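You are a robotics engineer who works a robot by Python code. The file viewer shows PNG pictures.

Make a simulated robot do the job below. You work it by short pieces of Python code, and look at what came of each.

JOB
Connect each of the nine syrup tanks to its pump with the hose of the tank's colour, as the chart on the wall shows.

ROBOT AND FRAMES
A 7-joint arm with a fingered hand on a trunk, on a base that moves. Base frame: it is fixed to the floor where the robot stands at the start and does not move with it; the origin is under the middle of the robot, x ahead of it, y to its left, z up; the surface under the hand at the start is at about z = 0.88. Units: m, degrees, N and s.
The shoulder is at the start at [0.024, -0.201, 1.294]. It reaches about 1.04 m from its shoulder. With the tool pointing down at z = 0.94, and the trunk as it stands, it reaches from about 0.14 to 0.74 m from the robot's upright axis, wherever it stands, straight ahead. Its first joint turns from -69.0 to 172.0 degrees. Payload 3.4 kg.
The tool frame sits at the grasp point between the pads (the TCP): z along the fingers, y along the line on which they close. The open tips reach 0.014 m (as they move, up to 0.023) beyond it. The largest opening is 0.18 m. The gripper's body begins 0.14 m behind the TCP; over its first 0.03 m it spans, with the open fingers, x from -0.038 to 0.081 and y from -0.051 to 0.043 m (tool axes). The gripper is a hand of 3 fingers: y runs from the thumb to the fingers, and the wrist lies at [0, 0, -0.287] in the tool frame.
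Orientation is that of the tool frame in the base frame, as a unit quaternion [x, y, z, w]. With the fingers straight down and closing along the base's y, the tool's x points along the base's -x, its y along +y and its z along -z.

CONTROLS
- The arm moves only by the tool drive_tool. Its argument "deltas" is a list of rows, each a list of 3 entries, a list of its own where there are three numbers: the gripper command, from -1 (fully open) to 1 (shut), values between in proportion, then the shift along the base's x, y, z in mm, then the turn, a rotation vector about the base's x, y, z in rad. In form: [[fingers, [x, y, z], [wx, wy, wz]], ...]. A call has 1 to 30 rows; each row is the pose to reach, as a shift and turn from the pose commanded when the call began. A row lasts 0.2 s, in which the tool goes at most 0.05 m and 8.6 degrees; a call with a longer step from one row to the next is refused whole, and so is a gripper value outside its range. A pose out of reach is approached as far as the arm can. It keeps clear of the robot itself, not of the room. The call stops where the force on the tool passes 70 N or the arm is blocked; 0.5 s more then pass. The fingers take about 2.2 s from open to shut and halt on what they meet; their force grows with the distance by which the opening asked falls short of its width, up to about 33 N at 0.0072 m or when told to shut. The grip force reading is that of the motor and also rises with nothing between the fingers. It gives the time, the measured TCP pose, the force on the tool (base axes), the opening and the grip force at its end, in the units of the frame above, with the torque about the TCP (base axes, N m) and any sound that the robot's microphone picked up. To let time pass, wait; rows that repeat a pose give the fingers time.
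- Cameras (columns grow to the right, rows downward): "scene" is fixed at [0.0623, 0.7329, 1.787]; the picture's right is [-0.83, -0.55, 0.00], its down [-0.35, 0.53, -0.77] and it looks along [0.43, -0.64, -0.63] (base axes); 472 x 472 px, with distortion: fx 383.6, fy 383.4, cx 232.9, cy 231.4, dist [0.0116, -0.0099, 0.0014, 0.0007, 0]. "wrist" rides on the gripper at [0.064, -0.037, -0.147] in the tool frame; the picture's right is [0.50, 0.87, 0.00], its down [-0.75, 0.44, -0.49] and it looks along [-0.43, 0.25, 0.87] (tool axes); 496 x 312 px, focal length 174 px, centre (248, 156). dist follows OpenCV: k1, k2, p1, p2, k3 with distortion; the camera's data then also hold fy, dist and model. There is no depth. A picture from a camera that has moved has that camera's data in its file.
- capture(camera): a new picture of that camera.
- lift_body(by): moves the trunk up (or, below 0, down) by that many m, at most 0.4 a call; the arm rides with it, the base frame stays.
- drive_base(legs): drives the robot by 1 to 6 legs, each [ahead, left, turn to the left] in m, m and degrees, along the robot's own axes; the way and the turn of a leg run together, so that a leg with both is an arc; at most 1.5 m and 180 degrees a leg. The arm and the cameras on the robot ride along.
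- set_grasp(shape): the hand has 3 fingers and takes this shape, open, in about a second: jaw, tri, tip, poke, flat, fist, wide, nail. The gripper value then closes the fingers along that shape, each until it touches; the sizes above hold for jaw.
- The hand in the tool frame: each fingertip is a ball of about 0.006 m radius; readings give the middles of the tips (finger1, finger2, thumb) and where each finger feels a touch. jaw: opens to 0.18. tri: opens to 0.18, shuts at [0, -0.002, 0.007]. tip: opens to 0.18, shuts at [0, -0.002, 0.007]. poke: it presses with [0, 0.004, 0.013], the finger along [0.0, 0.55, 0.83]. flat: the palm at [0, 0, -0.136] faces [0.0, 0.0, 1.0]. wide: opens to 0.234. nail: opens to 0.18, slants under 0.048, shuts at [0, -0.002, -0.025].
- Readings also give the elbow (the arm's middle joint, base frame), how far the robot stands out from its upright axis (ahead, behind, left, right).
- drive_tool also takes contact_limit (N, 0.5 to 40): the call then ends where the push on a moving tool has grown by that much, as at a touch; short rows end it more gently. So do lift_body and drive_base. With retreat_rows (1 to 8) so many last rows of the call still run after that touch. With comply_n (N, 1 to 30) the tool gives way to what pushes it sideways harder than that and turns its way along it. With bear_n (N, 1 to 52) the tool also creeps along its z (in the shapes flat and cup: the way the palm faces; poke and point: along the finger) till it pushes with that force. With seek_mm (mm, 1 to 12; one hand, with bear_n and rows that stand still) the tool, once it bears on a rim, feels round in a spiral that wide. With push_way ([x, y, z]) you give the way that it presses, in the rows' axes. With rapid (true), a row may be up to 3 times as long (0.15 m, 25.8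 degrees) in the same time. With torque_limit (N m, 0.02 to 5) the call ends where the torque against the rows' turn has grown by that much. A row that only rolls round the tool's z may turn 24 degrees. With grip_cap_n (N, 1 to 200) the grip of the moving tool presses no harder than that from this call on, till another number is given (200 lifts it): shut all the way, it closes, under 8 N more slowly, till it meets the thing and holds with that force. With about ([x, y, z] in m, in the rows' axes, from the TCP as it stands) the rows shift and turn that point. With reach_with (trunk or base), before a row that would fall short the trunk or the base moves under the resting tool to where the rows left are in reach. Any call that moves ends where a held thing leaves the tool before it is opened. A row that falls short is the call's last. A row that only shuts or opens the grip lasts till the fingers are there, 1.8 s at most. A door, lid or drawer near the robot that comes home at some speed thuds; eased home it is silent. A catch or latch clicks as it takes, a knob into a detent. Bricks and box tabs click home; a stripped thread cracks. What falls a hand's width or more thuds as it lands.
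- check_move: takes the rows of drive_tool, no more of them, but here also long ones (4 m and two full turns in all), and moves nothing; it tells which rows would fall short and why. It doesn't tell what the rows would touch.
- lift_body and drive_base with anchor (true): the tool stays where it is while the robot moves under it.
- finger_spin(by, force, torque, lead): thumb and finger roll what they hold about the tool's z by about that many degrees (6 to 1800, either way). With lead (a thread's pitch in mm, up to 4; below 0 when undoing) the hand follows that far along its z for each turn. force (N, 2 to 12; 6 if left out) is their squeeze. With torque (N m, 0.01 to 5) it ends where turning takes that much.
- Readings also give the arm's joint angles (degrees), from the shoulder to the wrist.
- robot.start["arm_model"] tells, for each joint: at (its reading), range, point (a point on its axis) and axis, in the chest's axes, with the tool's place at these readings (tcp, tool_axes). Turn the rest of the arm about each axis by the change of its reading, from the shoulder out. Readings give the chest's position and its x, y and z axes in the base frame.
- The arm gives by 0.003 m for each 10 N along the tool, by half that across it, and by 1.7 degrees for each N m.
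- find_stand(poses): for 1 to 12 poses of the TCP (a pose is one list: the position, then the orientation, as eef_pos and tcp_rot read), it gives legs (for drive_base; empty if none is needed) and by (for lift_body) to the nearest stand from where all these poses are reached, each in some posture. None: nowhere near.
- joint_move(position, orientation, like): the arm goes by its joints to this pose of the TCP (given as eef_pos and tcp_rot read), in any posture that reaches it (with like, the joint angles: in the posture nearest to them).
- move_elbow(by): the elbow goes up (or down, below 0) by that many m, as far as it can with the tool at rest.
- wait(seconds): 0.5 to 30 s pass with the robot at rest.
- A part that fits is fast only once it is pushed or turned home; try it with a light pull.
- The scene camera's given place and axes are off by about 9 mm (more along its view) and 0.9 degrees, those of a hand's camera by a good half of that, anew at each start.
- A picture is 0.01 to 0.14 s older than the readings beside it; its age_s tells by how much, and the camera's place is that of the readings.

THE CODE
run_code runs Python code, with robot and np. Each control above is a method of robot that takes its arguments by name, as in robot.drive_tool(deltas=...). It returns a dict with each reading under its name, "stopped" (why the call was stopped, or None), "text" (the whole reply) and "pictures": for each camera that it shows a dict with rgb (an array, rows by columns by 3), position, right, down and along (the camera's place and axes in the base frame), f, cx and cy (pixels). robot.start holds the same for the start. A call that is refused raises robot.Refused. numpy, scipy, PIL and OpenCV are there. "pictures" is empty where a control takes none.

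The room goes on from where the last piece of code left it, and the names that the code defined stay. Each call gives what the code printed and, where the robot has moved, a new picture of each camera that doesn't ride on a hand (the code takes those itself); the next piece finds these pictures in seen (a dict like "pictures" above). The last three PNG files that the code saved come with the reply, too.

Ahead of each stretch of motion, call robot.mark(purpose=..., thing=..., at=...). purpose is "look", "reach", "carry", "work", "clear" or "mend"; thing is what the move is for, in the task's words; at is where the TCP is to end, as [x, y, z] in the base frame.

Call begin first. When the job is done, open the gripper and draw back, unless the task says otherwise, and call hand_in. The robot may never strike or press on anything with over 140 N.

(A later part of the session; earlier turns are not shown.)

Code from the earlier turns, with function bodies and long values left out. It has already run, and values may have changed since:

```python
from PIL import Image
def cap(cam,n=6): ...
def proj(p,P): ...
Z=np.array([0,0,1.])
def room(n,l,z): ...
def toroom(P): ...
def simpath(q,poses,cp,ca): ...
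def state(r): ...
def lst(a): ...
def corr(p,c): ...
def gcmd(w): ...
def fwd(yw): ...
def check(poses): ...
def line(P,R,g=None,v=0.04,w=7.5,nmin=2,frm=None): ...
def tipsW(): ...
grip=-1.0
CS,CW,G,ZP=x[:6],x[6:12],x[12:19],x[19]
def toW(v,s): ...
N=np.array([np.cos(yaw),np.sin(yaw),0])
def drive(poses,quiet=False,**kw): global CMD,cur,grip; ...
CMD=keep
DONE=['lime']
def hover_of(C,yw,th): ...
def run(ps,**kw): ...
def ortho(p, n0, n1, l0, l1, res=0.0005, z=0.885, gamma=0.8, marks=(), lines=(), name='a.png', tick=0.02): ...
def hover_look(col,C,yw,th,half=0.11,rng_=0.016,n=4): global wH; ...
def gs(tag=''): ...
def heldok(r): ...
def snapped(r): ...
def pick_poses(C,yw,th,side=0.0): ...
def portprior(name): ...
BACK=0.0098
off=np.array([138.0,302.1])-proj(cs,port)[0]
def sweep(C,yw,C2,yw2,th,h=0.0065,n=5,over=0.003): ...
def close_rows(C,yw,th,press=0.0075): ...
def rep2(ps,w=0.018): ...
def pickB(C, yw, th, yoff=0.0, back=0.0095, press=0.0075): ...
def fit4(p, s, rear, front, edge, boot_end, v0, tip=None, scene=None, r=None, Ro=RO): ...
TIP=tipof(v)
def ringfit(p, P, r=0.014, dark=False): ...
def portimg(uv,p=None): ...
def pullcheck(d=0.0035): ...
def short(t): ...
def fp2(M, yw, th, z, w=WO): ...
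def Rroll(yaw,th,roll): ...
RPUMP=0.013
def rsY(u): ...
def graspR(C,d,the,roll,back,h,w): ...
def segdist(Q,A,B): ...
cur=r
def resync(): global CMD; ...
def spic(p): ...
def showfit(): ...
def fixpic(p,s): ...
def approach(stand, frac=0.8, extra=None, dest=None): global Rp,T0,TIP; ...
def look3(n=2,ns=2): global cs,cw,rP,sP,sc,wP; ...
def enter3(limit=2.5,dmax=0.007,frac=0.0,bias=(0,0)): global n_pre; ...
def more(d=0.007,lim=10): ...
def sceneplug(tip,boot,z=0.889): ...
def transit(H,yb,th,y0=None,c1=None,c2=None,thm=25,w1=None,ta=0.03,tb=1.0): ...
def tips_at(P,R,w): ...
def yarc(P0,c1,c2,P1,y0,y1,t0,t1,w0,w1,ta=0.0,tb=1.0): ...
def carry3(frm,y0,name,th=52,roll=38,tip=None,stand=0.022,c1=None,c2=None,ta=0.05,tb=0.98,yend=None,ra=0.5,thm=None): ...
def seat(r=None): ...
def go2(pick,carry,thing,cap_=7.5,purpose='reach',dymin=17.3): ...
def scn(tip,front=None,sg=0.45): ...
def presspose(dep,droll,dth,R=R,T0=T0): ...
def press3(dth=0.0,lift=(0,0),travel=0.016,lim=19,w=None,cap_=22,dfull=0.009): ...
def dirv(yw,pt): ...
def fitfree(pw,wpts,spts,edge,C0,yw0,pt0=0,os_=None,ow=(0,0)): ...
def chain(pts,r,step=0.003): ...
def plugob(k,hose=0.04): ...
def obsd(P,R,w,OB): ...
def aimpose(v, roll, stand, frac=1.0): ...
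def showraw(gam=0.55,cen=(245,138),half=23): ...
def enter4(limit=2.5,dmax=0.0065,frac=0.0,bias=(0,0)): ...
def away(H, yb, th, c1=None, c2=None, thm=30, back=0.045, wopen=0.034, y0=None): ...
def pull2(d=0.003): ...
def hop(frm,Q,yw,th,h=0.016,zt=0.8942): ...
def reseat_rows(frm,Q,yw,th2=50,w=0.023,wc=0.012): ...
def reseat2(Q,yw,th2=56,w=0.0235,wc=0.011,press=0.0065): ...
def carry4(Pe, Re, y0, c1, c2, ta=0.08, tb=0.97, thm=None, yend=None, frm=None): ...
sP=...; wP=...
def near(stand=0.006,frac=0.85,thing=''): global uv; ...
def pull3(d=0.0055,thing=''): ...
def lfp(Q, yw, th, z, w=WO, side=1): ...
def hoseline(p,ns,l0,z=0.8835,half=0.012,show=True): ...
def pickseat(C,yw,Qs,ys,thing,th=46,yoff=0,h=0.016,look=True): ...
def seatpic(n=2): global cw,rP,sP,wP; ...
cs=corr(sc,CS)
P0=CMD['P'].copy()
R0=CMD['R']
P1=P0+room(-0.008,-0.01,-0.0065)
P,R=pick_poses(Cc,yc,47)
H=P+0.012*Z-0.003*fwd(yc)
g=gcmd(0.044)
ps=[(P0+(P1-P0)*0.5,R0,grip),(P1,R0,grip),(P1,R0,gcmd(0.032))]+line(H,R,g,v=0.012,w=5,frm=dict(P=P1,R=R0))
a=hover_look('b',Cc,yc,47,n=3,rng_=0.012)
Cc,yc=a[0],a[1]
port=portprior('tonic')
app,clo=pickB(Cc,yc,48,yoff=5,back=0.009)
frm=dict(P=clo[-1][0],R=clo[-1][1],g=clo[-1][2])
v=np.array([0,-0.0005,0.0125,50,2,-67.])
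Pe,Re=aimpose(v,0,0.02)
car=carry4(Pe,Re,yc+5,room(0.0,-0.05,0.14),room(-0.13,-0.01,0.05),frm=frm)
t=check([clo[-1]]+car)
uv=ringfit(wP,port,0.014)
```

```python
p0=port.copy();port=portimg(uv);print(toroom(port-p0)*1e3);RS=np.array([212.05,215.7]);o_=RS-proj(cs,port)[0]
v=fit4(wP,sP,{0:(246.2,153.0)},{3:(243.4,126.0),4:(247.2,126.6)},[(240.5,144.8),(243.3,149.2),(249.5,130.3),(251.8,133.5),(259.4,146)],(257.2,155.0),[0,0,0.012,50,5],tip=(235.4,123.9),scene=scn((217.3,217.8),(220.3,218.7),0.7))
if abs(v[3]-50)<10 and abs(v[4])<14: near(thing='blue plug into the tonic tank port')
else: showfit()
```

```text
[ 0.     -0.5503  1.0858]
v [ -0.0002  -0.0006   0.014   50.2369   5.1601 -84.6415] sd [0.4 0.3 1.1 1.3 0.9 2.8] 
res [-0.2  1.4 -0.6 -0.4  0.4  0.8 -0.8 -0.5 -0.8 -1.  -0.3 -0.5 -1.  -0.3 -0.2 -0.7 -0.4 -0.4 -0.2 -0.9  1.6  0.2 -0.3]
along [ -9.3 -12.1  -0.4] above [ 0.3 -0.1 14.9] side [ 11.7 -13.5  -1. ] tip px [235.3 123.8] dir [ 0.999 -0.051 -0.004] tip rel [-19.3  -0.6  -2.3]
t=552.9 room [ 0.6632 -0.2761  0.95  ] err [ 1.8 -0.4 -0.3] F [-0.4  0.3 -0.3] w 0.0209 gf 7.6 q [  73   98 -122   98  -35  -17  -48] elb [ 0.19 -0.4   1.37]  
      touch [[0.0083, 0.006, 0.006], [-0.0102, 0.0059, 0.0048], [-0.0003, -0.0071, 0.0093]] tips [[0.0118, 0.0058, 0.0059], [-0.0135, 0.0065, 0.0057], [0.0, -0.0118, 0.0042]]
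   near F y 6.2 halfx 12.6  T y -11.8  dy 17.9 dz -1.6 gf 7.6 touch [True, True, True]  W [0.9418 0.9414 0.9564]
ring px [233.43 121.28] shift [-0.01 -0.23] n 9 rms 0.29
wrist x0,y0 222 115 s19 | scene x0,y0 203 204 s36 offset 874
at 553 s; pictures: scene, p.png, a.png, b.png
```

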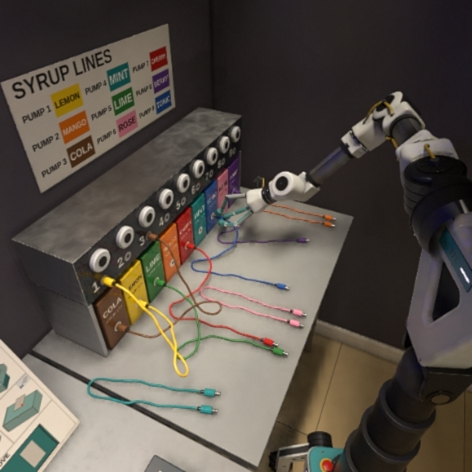

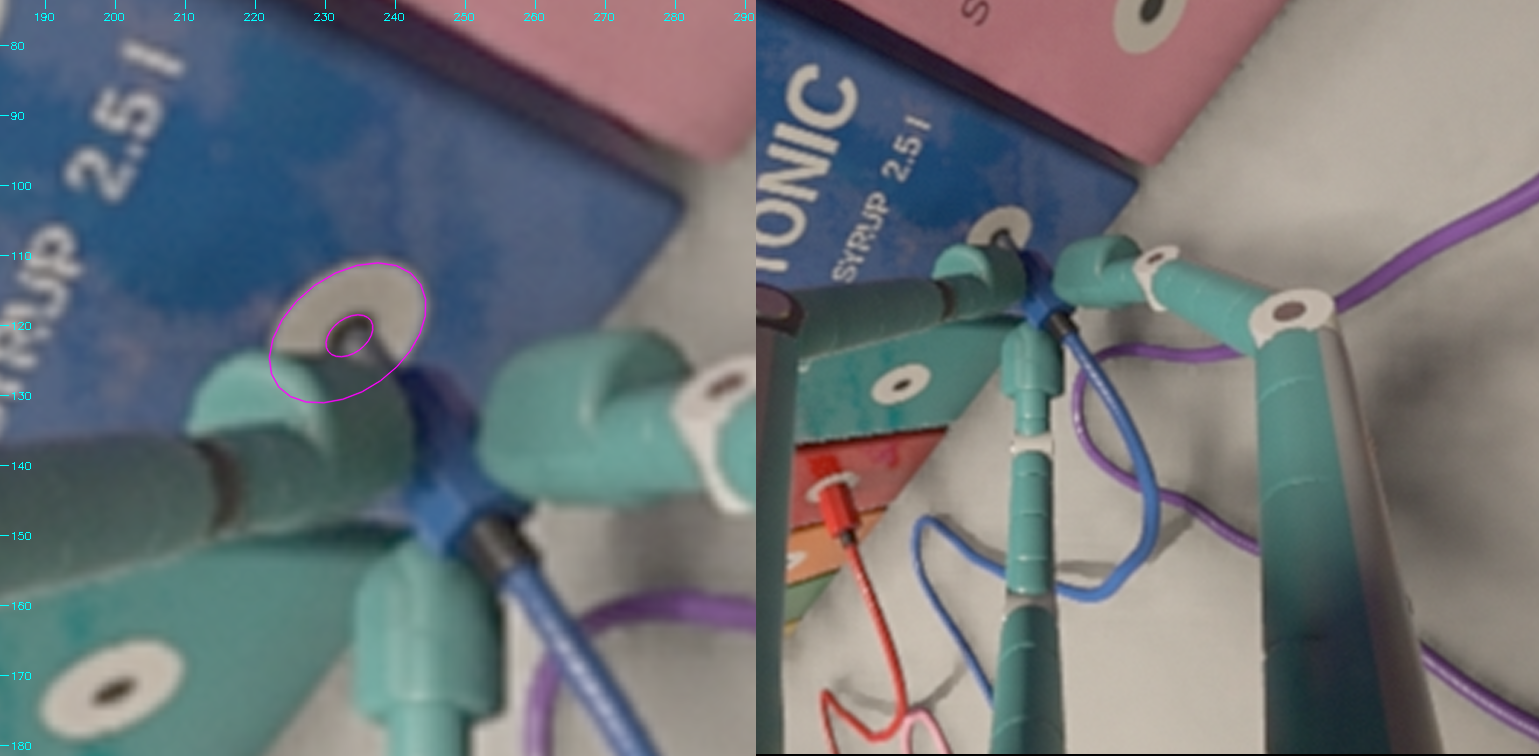

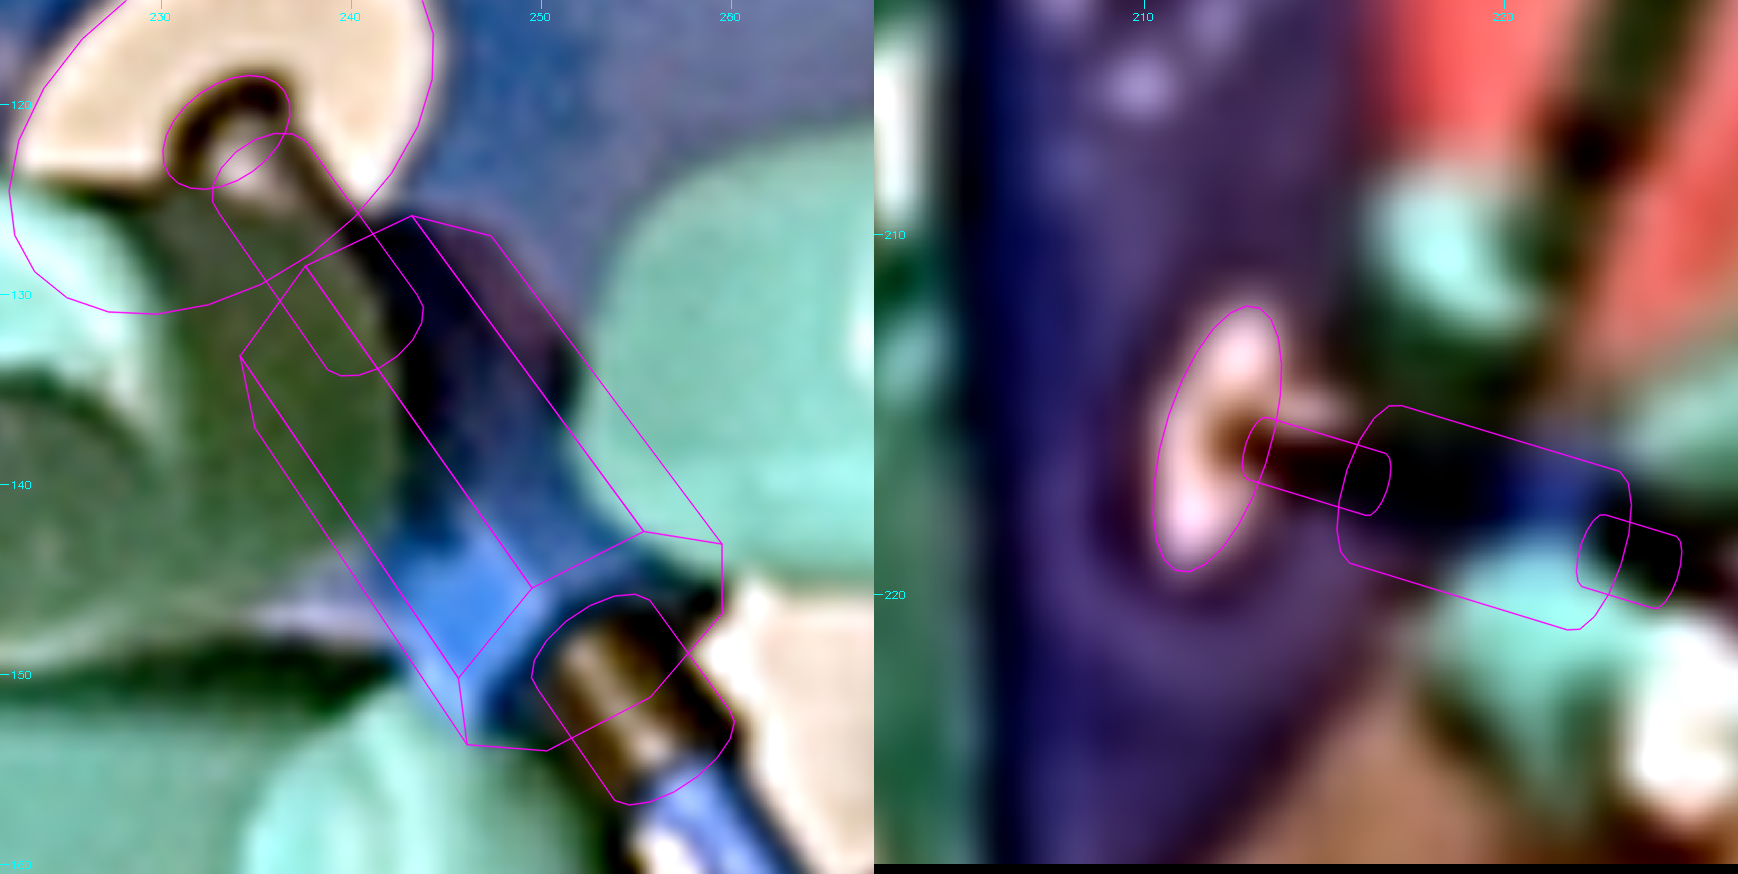

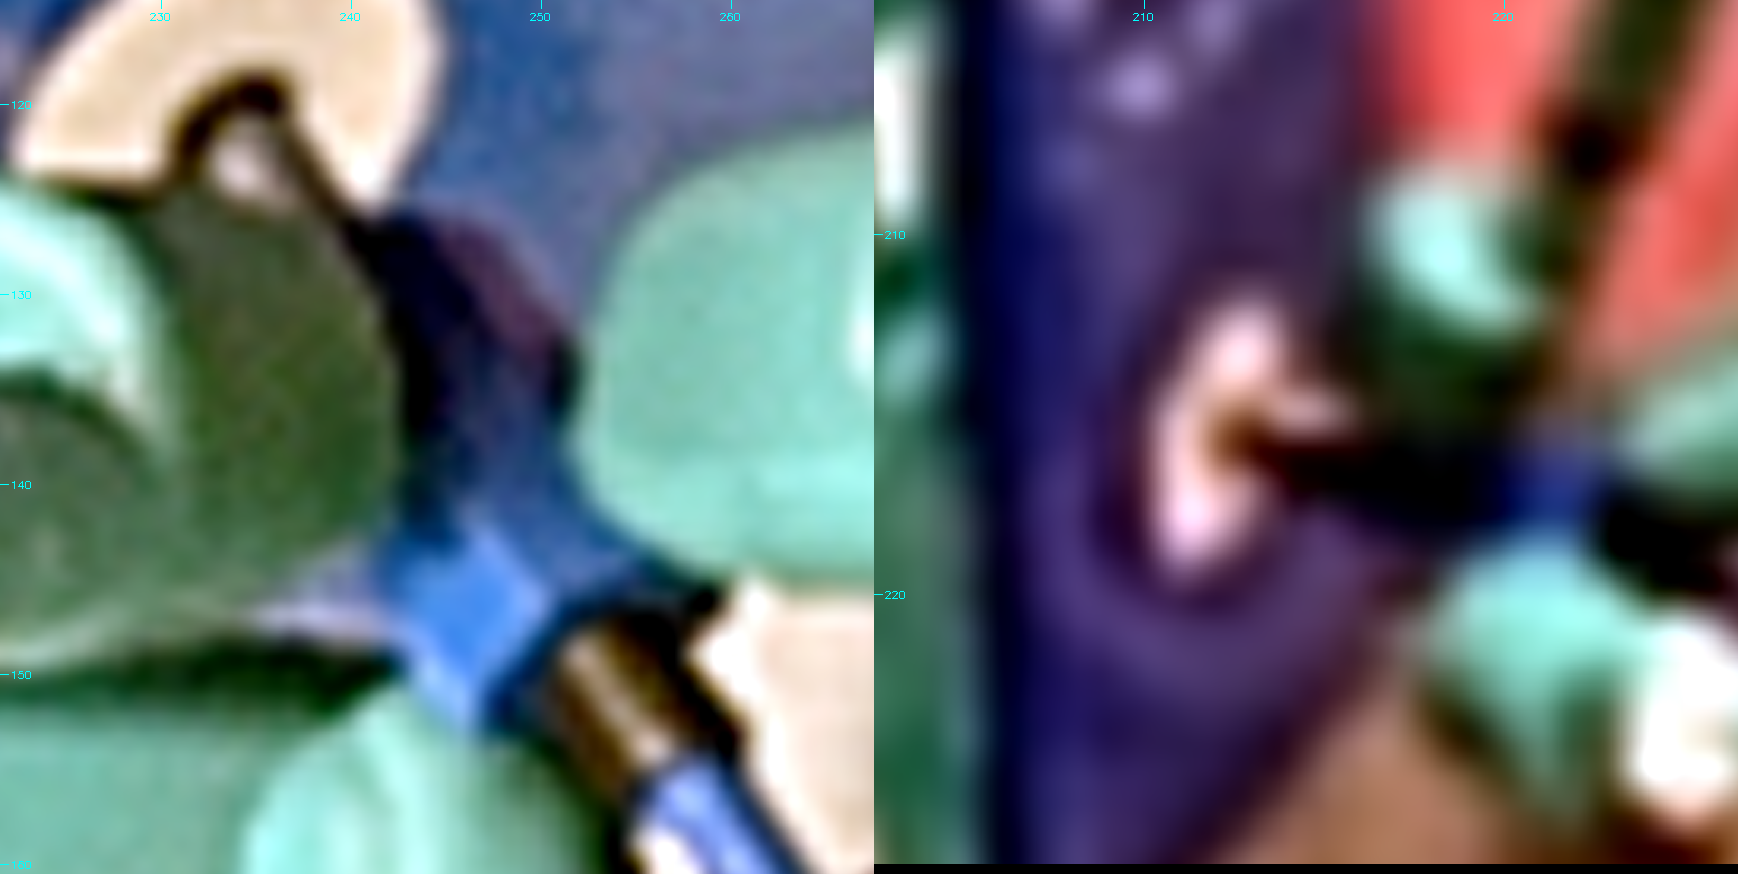

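```python
p0=port.copy();port=portimg(np.array([233.4,121.2]));print(toroom(port-p0)*1e3);o_=RS-proj(cs,port)[0]
v=fit4(wP,sP,{0:(246.6,153.2)},{3:(243.2,125.9),4:(247.0,126.4)},[(241.3,145.6),(244,149.8),(249.5,130.3),(251.8,133.5),(259.6,146)],(257.5,154.8),v,tip=(234.7,123.0),scene=scn((213.2,215.6),(216.2,216.5),0.6))
dep=enter4(frac=0.5)
if dep>2.7 and heldok(cur):
    robot.mark(purpose='work',thing='press blue plug home in the tonic tank',at=lst(CMD['P']+0.011*N))
    r=press3(dth=0,lift=(0,-0.0012),travel=0.020,lim=21,cap_=20)
    if not snapped(r) and heldok(r): r=more();print(r.get('heard'))
look3(1,2)
```

```text
[ 0.     -0.3701  0.3263]
v [ -0.0001  -0.0006   0.0142  46.4995   6.5734 -83.1563] sd [0.4 0.3 1.  1.4 1.  3. ] 
res [-0.2  1.2 -0.4 -0.6  0.1  0.2 -1.  -0.6 -0.9 -1.2 -0.1 -0.1 -0.4 -0.4  0.1 -0.1  0.1  0.3  0.5 -0.7  1.7  0.3 -0.6]
along [ -9.1 -12.6   0.4] above [ 1.1  0.7 15. ] side [ 11.8 -13.2  -1.1] tip px [234.6 123.1] dir [ 0.997 -0.033  0.068] tip rel [-4.3 -0.6  1.3]
t=557.7 room [ 0.6706 -0.2763  0.9497] err [ 0.4 -0.5 -0.3] F [-1.   0.3 -0.6] w 0.018 gf 7.3 q [  69   97 -118   98  -28  -15  -55] elb [ 0.19 -0.39  1.37] STOP stopped in row 5: the force on the tool changed by as much as was asked; th 
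      touch [[0.0074, 0.0052, 0.0056], [-0.0091, 0.0055, 0.0065], [0.0007, -0.0058, 0.0093]] tips [[0.0118, 0.0058, 0.0059], [-0.013, 0.005, 0.0055], [0.0001, -0.0096, 0.0052]]
in [ 3.4 -0.2 -0.3]
   entered F y 5.4 halfx 12.4  T y -9.6  dy 15.0 dz -0.5 gf 7.3 touch [True, True, True]  W [0.9415 0.9423 0.9534]
clear [[0.0106, 0.1009], [0.0083, 0.0994], [0.0053, 0.0975], [0.0023, 0.0955], [-0.0007, 0.0934]]
t=559.9 room [ 0.6834 -0.2758  0.9513] err [-6.8  0.   2.5] F [-13.1   0.8   5.1] w 0.0181 gf 20.0 q [  69   95 -117   95  -26  -13  -56] elb [ 0.21 -0.39  1.37]  HEARD snap
      touch [[0.0079, 0.0072, 0.0057], [-0.0091, 0.0071, 0.0063], [-0.0001, -0.0014, 0.0076]] tips [[0.0105, 0.0075, 0.0063], [-0.0115, 0.0068, 0.0058], [0.0004, -0.0028, 0.0023]]
fingers went [12.8  0.6  1.6] snap
   pressed F y 7.2 halfx 11.0  T y -2.8  dy 9.9 dz -3.8 gf 20.0 touch [True, True, True]  W [0.9415 0.9424 0.9519]
at 560 s; pictures: scene, p.png, a.png
```

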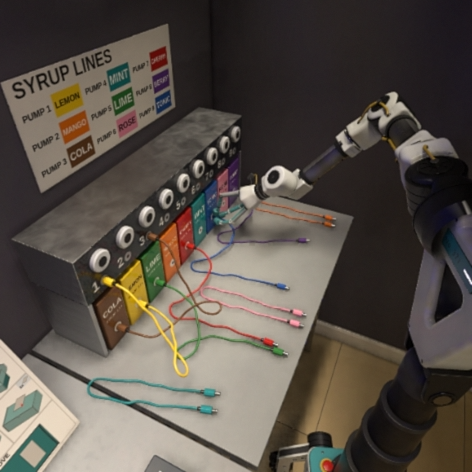

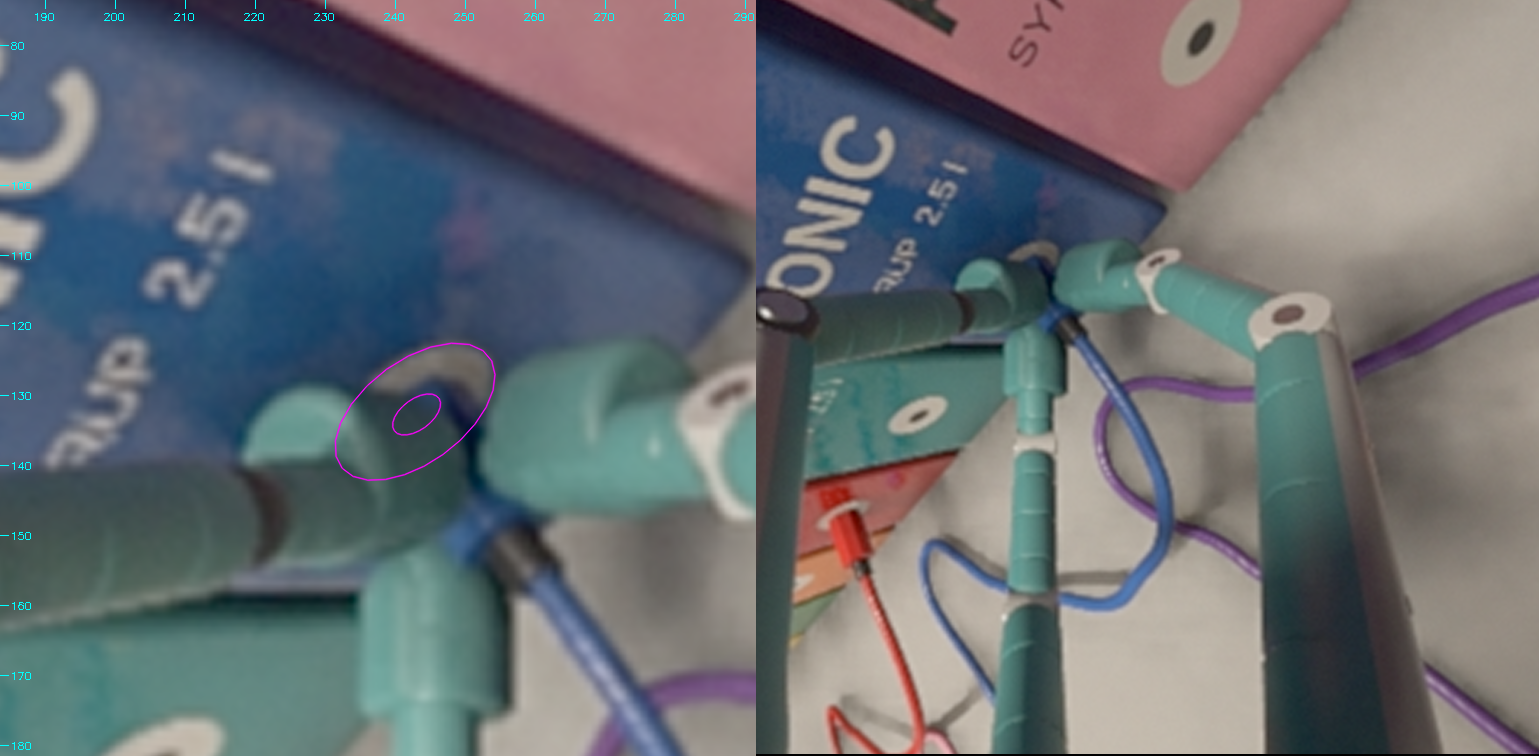

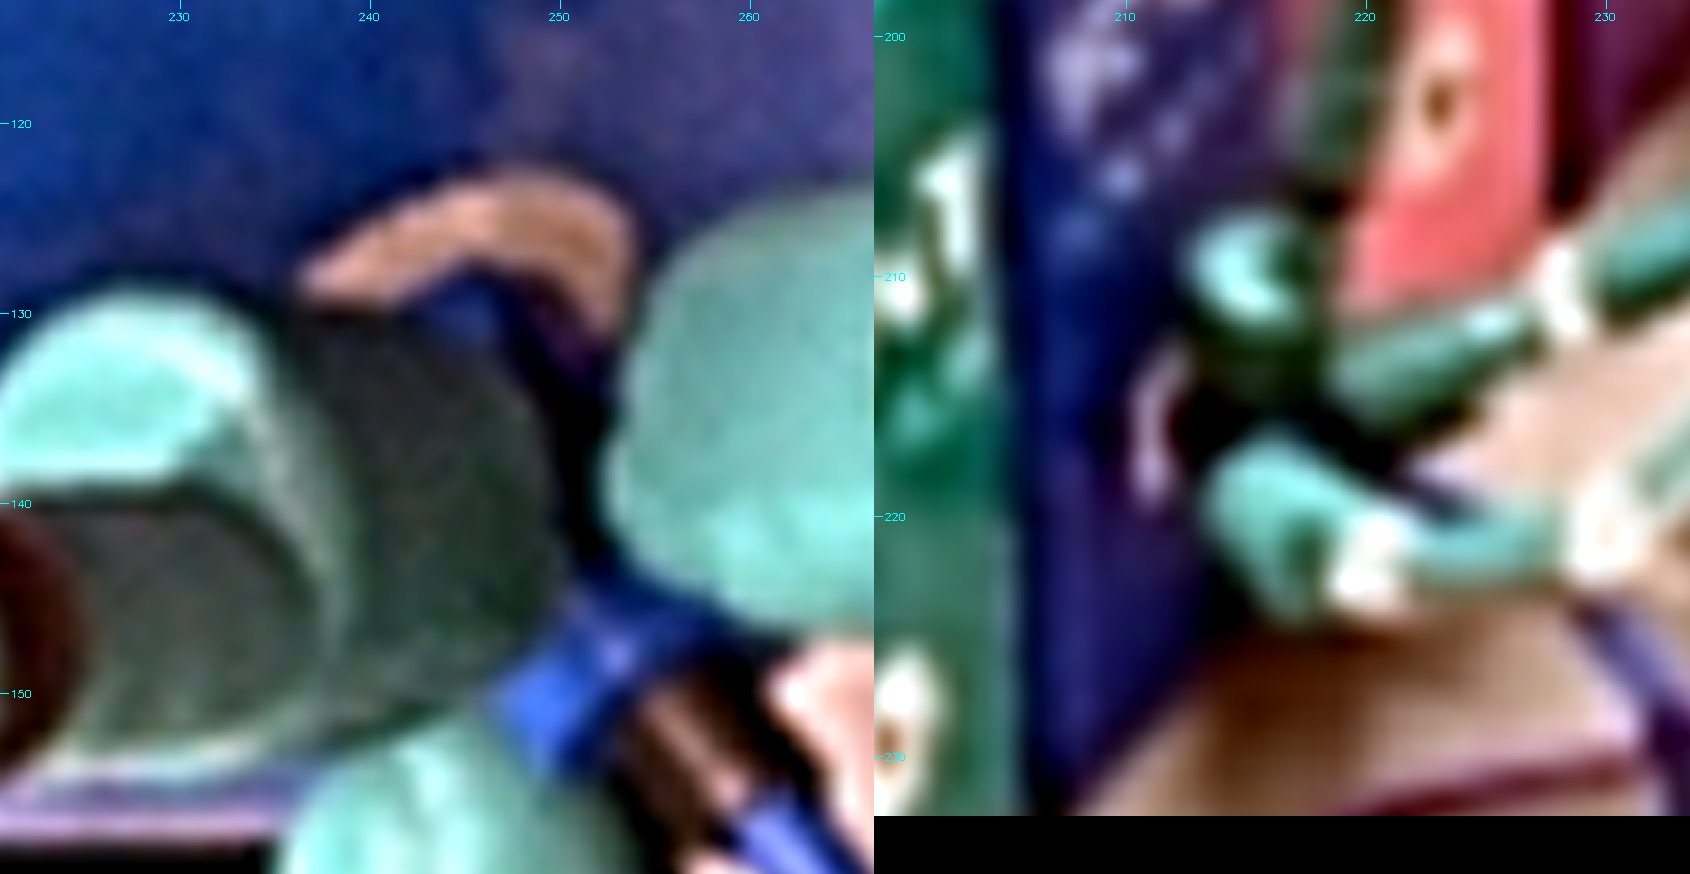

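```python
F=pull3(0.005,'blue plug in the tonic tank');gs('pulled');DONE.append('tonic')
sc=cap('scene',3);cs=corr(sc,CS);o1=ortho(sc,0.24,0.72,-0.3,0.2,res=0.0006,z=0.886,name=None,tick=0.04)
Cc,yc=room(0.298,-0.031,ZP),197
H,Rh=hover_of(Cc,yc,46)
ps=away(H,yc,46,c1=room(-0.10,0.02,0.12),c2=room(0.06,-0.03,0.10),thm=32)
rep2(ps[3:],0.05)
if F>2.5 and 'every row' in check(ps[::2]+ps[-1:]):
    robot.mark(purpose='reach',thing='pink (rose) hose plug',at=lst(pick_poses(Cc,yc,46)[0]))
    r=run(ps);print(cur['joint angles'],cur['elbow'])
    a=hover_look('p',Cc,yc,46,n=3,rng_=0.01)
Image.fromarray(o1).save('b.png')
```

```text
pull: F [3.4 0.1 2.1] went back mm 2.5 None None
   pulled F y 5.1 halfx 11.1  T y -7.4  dy 12.5 dz -0.8 gf 17.8 touch [True, True, True]  W [0.9416 0.9416 0.9516]
rows 27 clear face/head/table/wall [0.001 0.082 0.037 0.281] | every row is in reach
t=568.5 room [ 0.3185 -0.028   0.9412] err [-0.2  0.   1.5] F [0.7 0.3 0. ] w 0.0661 gf 0.1 q [ 68  66 -95 116 111 -93  61] elb [ 0.36 -0.28  1.31]  
[67.6, 66.0, -94.9, 115.7, 111.2, -93.1, 60.6] [0.3975, -0.2254, 1.3084]
(array([0.2951, 0.0173, 0.8881]), np.float64(192.26915073677947), 30) [ 0.2943 -0.0278  0.8881]
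at 568 s; pictures: scene, a.png, b.png
```

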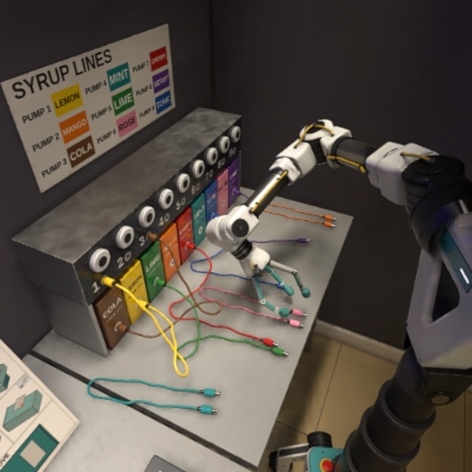

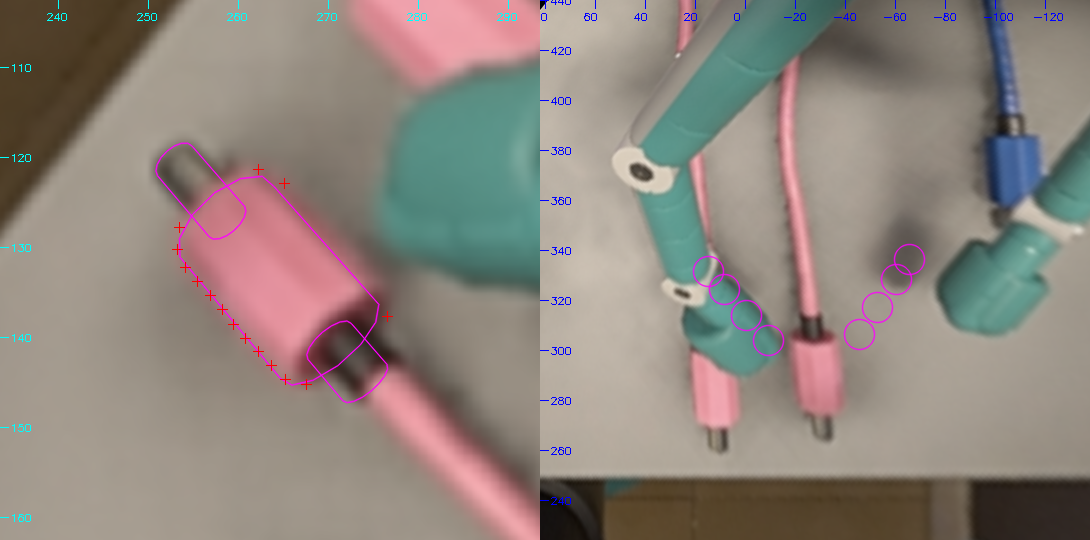

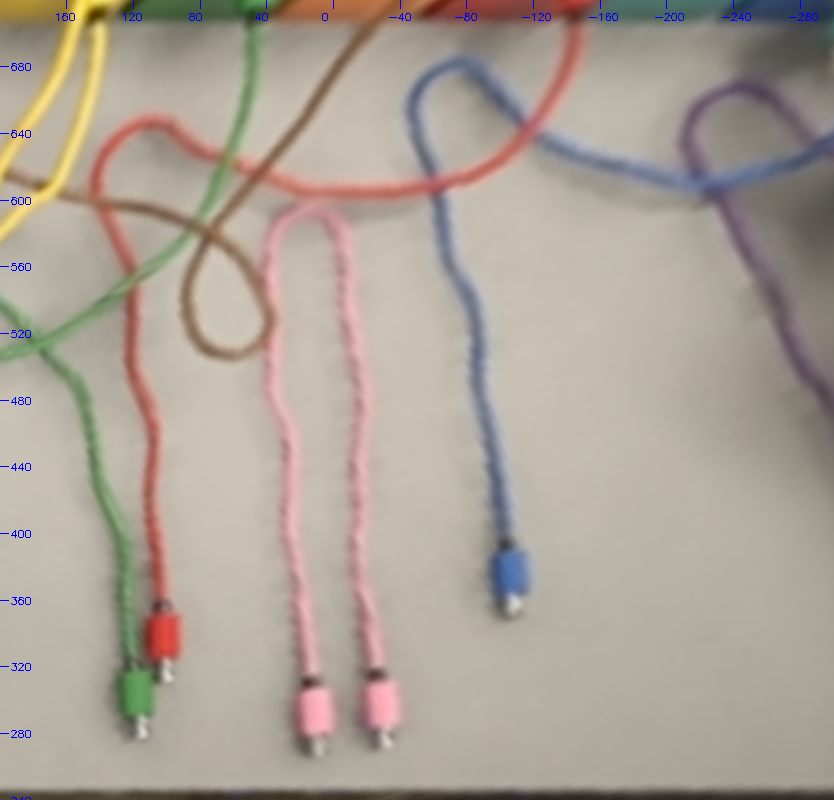

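```python
Cc,yc=a[0],a[1];port=portprior('rose')
C2=Cc+0.008*fwd(yc+90);print(toroom(C2))
def picksweep(C,yw,C2,yw2,th,yoff=4,back=0.009,h=0.005):
    Ce=lambda C,yw:C-back*fwd(yw)+BACK*fwd(yw+yoff)
    u=(C2-C)/np.linalg.norm(C2-C)
    sw=sweep(Ce(C,yw)+0.002*u,yw+yoff,Ce(C2,yw2),yw2+yoff,th,h=h,n=3,over=0.003)
    return sw,close_rows(Ce(C2,yw2)+0.0015*u,yw2+yoff,th)
app,clo=picksweep(Cc,yc,C2,yc,47);frm=dict(P=clo[-1][0],R=clo[-1][1],g=clo[-1][2])
v=np.array([0,-0.0005,0.0135,48,5,-80.]);Pe,Re=aimpose(v,0,0.02)
car=carry4(Pe,Re,yc+4,room(0.02,-0.08,0.21),room(-0.12,0.0,0.09),frm=frm)
rep2(app+clo+car);t=check([clo[-1]]+car+[(Pe+0.04*N,Re,grip)]);print(len(car),short(t))
```

```text
[ 0.2948 -0.0357  0.8881]
rows 42 clear face/head/table/wall [ 0.034  0.11  -0.005  0.193] | every row is in reach
28 every row is in reach
at 568 s; pictures: scene
```

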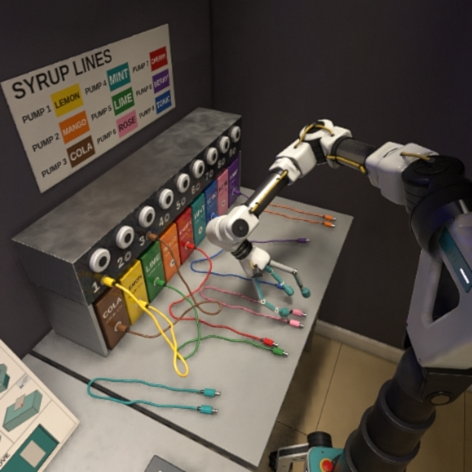

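```python
s=state(cur)
def simq(poses,q0=None,every=4):
    s=state(cur);out=simpath(s['q'] if q0 is None else q0,[(P,R) for P,R,g in poses],s['cp'],s['ca'])
    for i in list(range(0,len(out),every))+[len(out)-1]: print(i,out[i][0].round(0),round(out[i][1],4))
    return out
out=simq(app+clo+car+[(Pe+0.035*N,Re,grip)])
```

```text
0 [  55.   90. -108.  144.   32.  -73.   13.] 0.1497
4 [  41.   86. -101.  144.   26.  -72.   17.] 0.1062
8 [ 34.  87. -95. 144.  26. -70.  16.] 0.0955
12 [ 30.  86. -91. 144.  25. -70.  16.] 0.0831
16 [ 28.  92. -86. 144.  29. -69.  14.] 0.1254
20 [ 23. 116. -70. 144.  49. -49. -26.] 0.1601
24 [ 14. 125. -54. 144.  82. -36. -85.] 0.0135
28 [  21.  117.  -52.  126.  103.  -50. -143.] 0.0
32 [  40.  101.  -60.  104.   99.  -71. -172.] 0.0783
36 [  47.   86.  -61.   81.   92.  -80. -172.] 0.2992
40 [  54.   76.  -65.   66.   88.  -82. -172.] 0.4253
42 [  62.   68.  -70.   52.   86.  -83. -172.] 0.4566
at 568 s; pictures: none, as the robot has not moved
```

```python
def go2(pick,carry,thing,cap_=7.5,purpose='reach',dymin=17.0,lim=-0.25):
    robot.mark(purpose=purpose,thing=thing,at=lst(pick[-1][0]))
    r=drive(pick,grip_cap_n=cap_);gs('closed');t=np.array(r['fingertips'])*1e3;dy=t[:2,1].mean()-t[2,1];sz=seat();print('contact z',sz)
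    if r['stopped'] or not heldok(r) or r['grip_force']<4: print('NOT HELD');seatpic();return False
    W=(tipsW()[:2,2]-0.888)*1e3
    if (sz[:2].mean()+W.mean())/2>lim or dy<dymin or abs(W[0]-W[1])>2.2: print('SEAT DOUBTFUL');seatpic();return False
    robot.mark(purpose='carry',thing=thing,at=lst(carry[-1][0]))
    r=run(carry);gs('carried')
    return r['stopped'] is None
def arrive():
    global uv,o_
    look3(2,2);uv=ringfit(wP,port,0.014 if port[2]<1 else RPUMP,dark=port[2]>1);o_=off.copy();showraw()
ok=go2(app+clo,car,'pink (rose) hose plug to the rose tank')
if ok: arrive()
```

```text
t=571.9 room [ 0.303  -0.0369  0.8943] err [-0.1 -0.1  2. ] F [0.5 0.3 3.9] w 0.022 gf 7.7 q [ 62  65 -96 113 108 -89  58] elb [ 0.36 -0.28  1.28]  
      touch [[0.0076, 0.0035, 0.006], [-0.0077, 0.0044, 0.006], [0.0004, -0.0115, 0.0086]] tips [[0.0109, 0.0035, 0.0067], [-0.0108, 0.0037, 0.0053], [-0.0003, -0.0134, 0.006]]
   closed F y 3.6 halfx 10.9  T y -13.4  dy 17.0 dz 0.0 gf 7.7 touch [True, True, True]  W [0.8872 0.888  0.9   ]
contact z [-0.3 -1.   8.9]
t=579.0 room [ 0.6469 -0.3649  0.9488] err [-0.1  0.4 -0.2] F [-0.1 -0.1 -0.7] w 0.0195 gf 7.0 q [  98  107 -141   91  -22   -3  -70] elb [ 0.13 -0.41  1.34]  
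      touch [[0.0084, 0.0055, 0.0053], [-0.0095, 0.0039, 0.0065], [0.0001, -0.0061, 0.0075]] tips [[0.0123, 0.0048, 0.0061], [-0.0136, 0.0039, 0.0068], [-0.0006, -0.0095, 0.0041]]
   carried F y 4.3 halfx 12.9  T y -9.5  dy 13.8 dz -2.3 gf 7.0 touch [True, True, True]  W [0.9412 0.9413 0.9531]
ring px [226.29 111.6 ] shift [ 0.02 -0.36] n 69 rms 0.1
wrist x0,y0 222 115 s19 | scene x0,y0 214 191 s36 offset 874
at 580 s; pictures: scene, p.png, a.png, b.png
```

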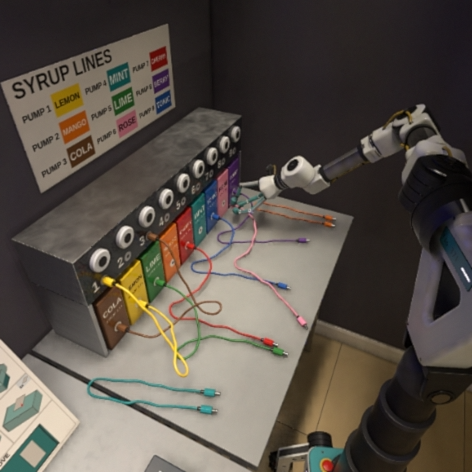

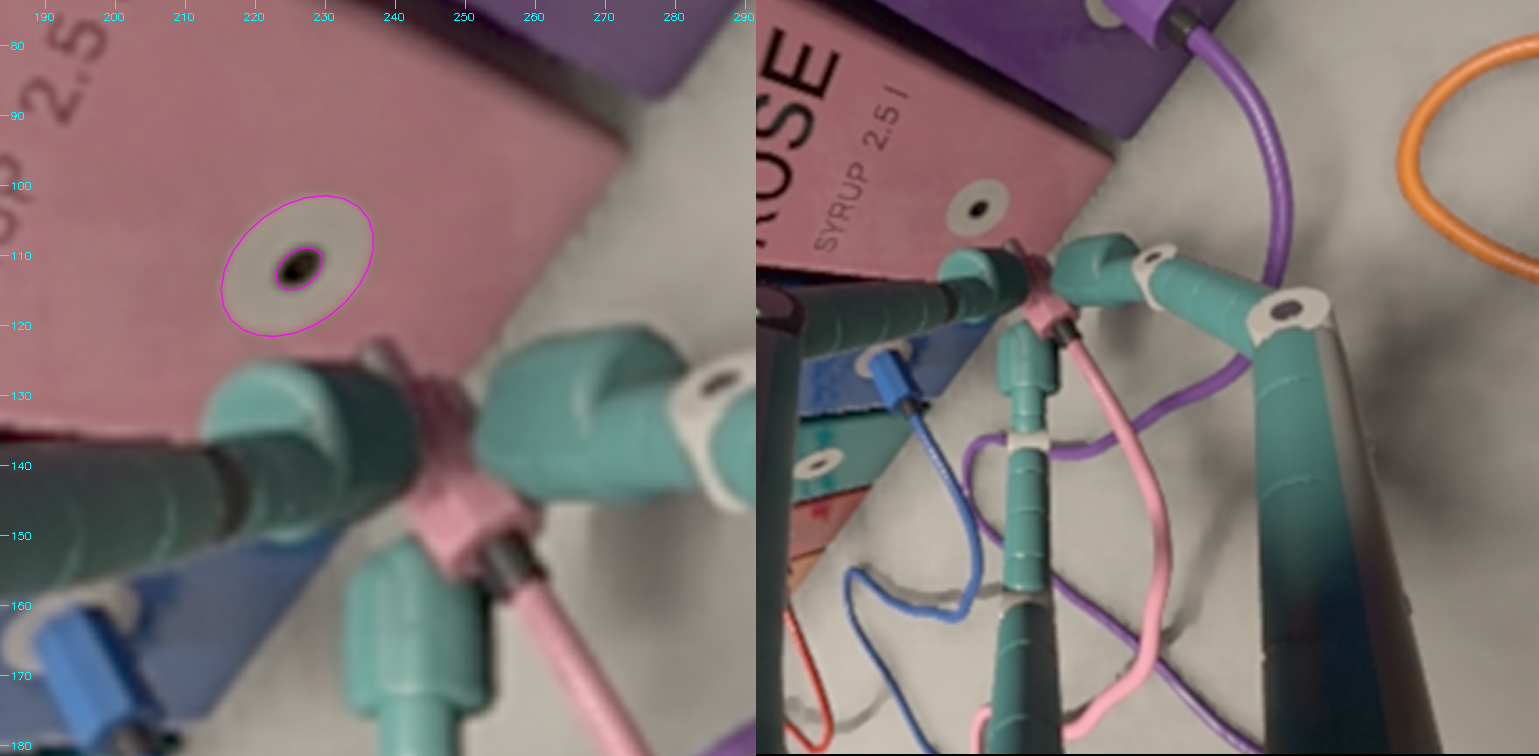

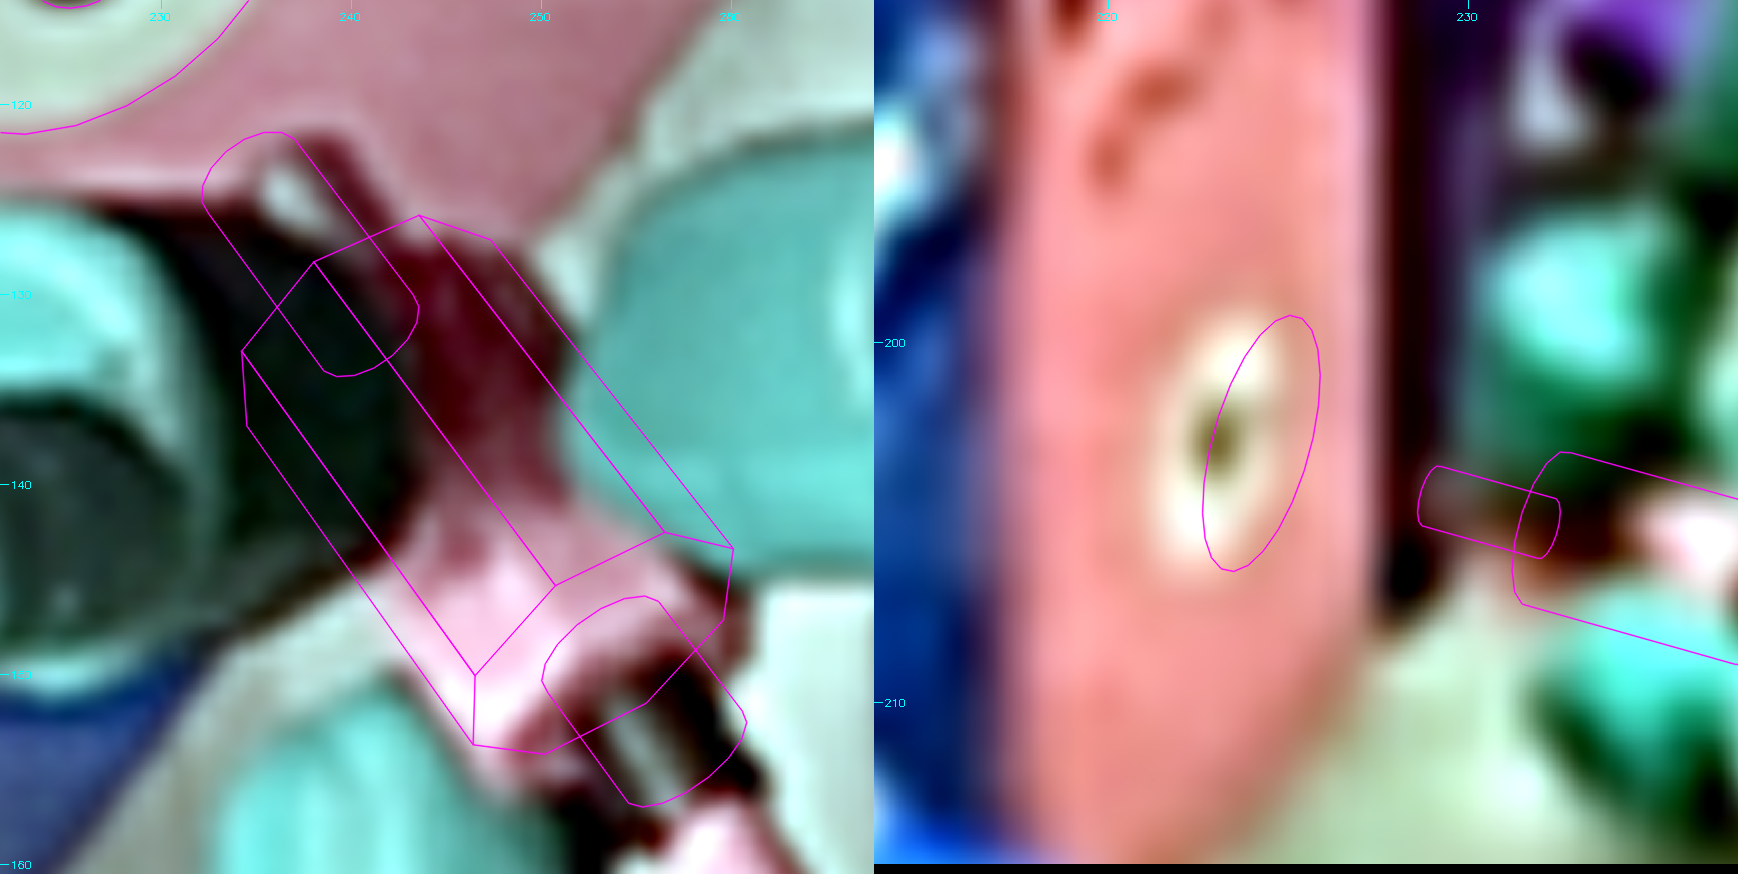

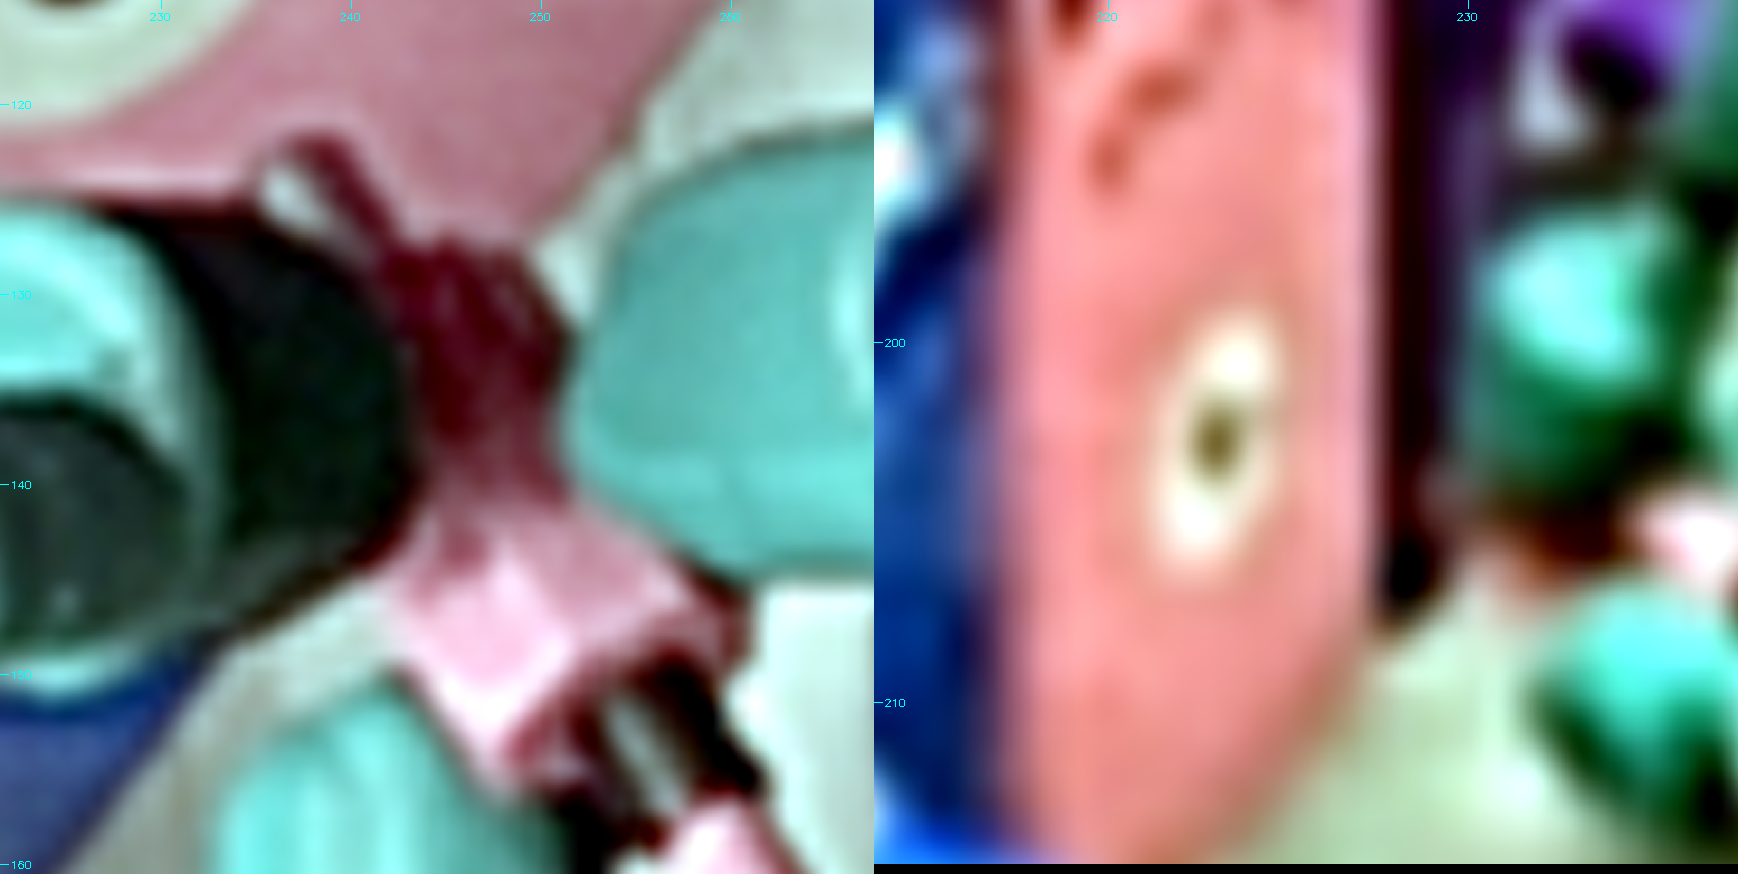

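```python
p0=port.copy();port=portimg(uv);print(toroom(port-p0)*1e3);RS=np.array([222.97,202.8]);o_=RS-proj(cs,port)[0]
v=fit4(wP,sP,{0:(247.3,155.8),1:(248.1,153.2),2:(252.0,148.7),3:(257.8,146.1),4:(261.0,146.5)},{3:(245.2,127.1),4:(248.9,127.9)},[(242.2,146.2),(251.8,132.3)],(258.6,157.2),[0,0,0.012,50,7],tip=(236.9,124.0),scene=scn((228.4,204.7),(231.6,205.6),0.9))
def enter5(limit=2.5,dmax=0.0065,frac=0.6,bias=(0,0)):
    P,R=approach(0.0,frac);b=room(0,*bias)
    ps=line(P+b-0.005*N,R,v=0.007,w=4)+[(P+b+dn*N,R,grip) for dn in(-0.002,0.001,0.0035,dmax)]
    r=drive(ps,contact_limit=limit);s=state(cur);dep=toroom(s['P']+s['R']@TIP-port)*1e3;print('in',dep.round(1));gs('entered');return dep[0]
C_,d_=toW(v,sP)
if np.degrees(np.arccos(d_@N))<10:
    robot.mark(purpose='work',thing='pink plug into the rose tank port',at=lst(CMD['P']+0.034*N))
    dep=enter5()
    if dep>2.7 and heldok(cur):
        r=press3(dth=0,lift=(0,-0.0015),travel=0.020,lim=21,cap_=19)
        if not snapped(r) and heldok(r): r=more();print(r.get('heard'))
    look3(1,2);showraw()
else: showfit()
```

```text
[-0.     -0.4462  0.2791]
v [ -0.0005   0.0017   0.0127  45.8363   9.8746 -79.8175] sd [0.4 0.3 1.1 1.  0.7 2.2] 
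res [ 0.7  0.3 -0.9 -0.2 -0.3  0.2 -0.2 -0.5  0.9 -0.9  0.2  0.7  0.8  0.5 -1.4 -0.6  0.   0.2 -0.6 -0.6 -0.  -0.5 -0.2 -0.2 -0.3  1.   0.4 -0.6]
along [-4.8 -8.1  1.4] above [ 2.3  2.5 14. ] side [ 12.6 -13.1  -1.6] tip px [236.7 123.8] dir [ 0.996 -0.087  0.037] tip rel [-22.5  -0.9  -0.6]
t=582.5 room [ 0.6743 -0.3654  0.9491] err [ 1.   1.2 -1.7] F [-0.1 -0.3 -0.1] w 0.0209 gf 7.5 q [ 101  103 -143   85  -21    3  -71] elb [ 0.16 -0.41  1.34] STOP stopped in row 8: the force on the tool changed by as much as was asked; th 
      touch [[0.0081, 0.0046, 0.0065], [-0.0087, 0.004, 0.005], [0.0, -0.0049, 0.0074]] tips [[0.0123, 0.0048, 0.0061], [-0.0136, 0.0039, 0.0068], [0.0001, -0.0089, 0.0038]]
in [ 4.8  0.2 -1. ]
   entered F y 4.3 halfx 12.9  T y -8.9  dy 13.2 dz -2.7 gf 7.5 touch [True, True, True]  W [0.9414 0.9416 0.953 ]
clear [[0.0067, 0.0909], [0.0044, 0.0895], [0.0014, 0.0878], [-0.0016, 0.086], [-0.0046, 0.084]]
t=583.8 room [ 0.6751 -0.3679  0.9508] err [-0.2 -2.1 -0.5] F [-0.1  1.1 -0.3] w 0.015 gf 0.0 q [ 101  103 -142   85  -21    3  -70] elb [ 0.16 -0.41  1.34] STOP stopped in row 3: the held thing left the tool; the commanded pose is now t 
fingers went [ 0.9 -2.4  1.7] None
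   pressed F y 7.0 halfx 12.3  T y -13.7  dy 20.7 dz 1.0 gf 0.0 touch []  W [0.9411 0.9408 0.9554]
wrist x0,y0 222 115 s19 | scene x0,y0 214 191 s36 offset 874
at 585 s; pictures: scene, p.png, a.png, b.png
```

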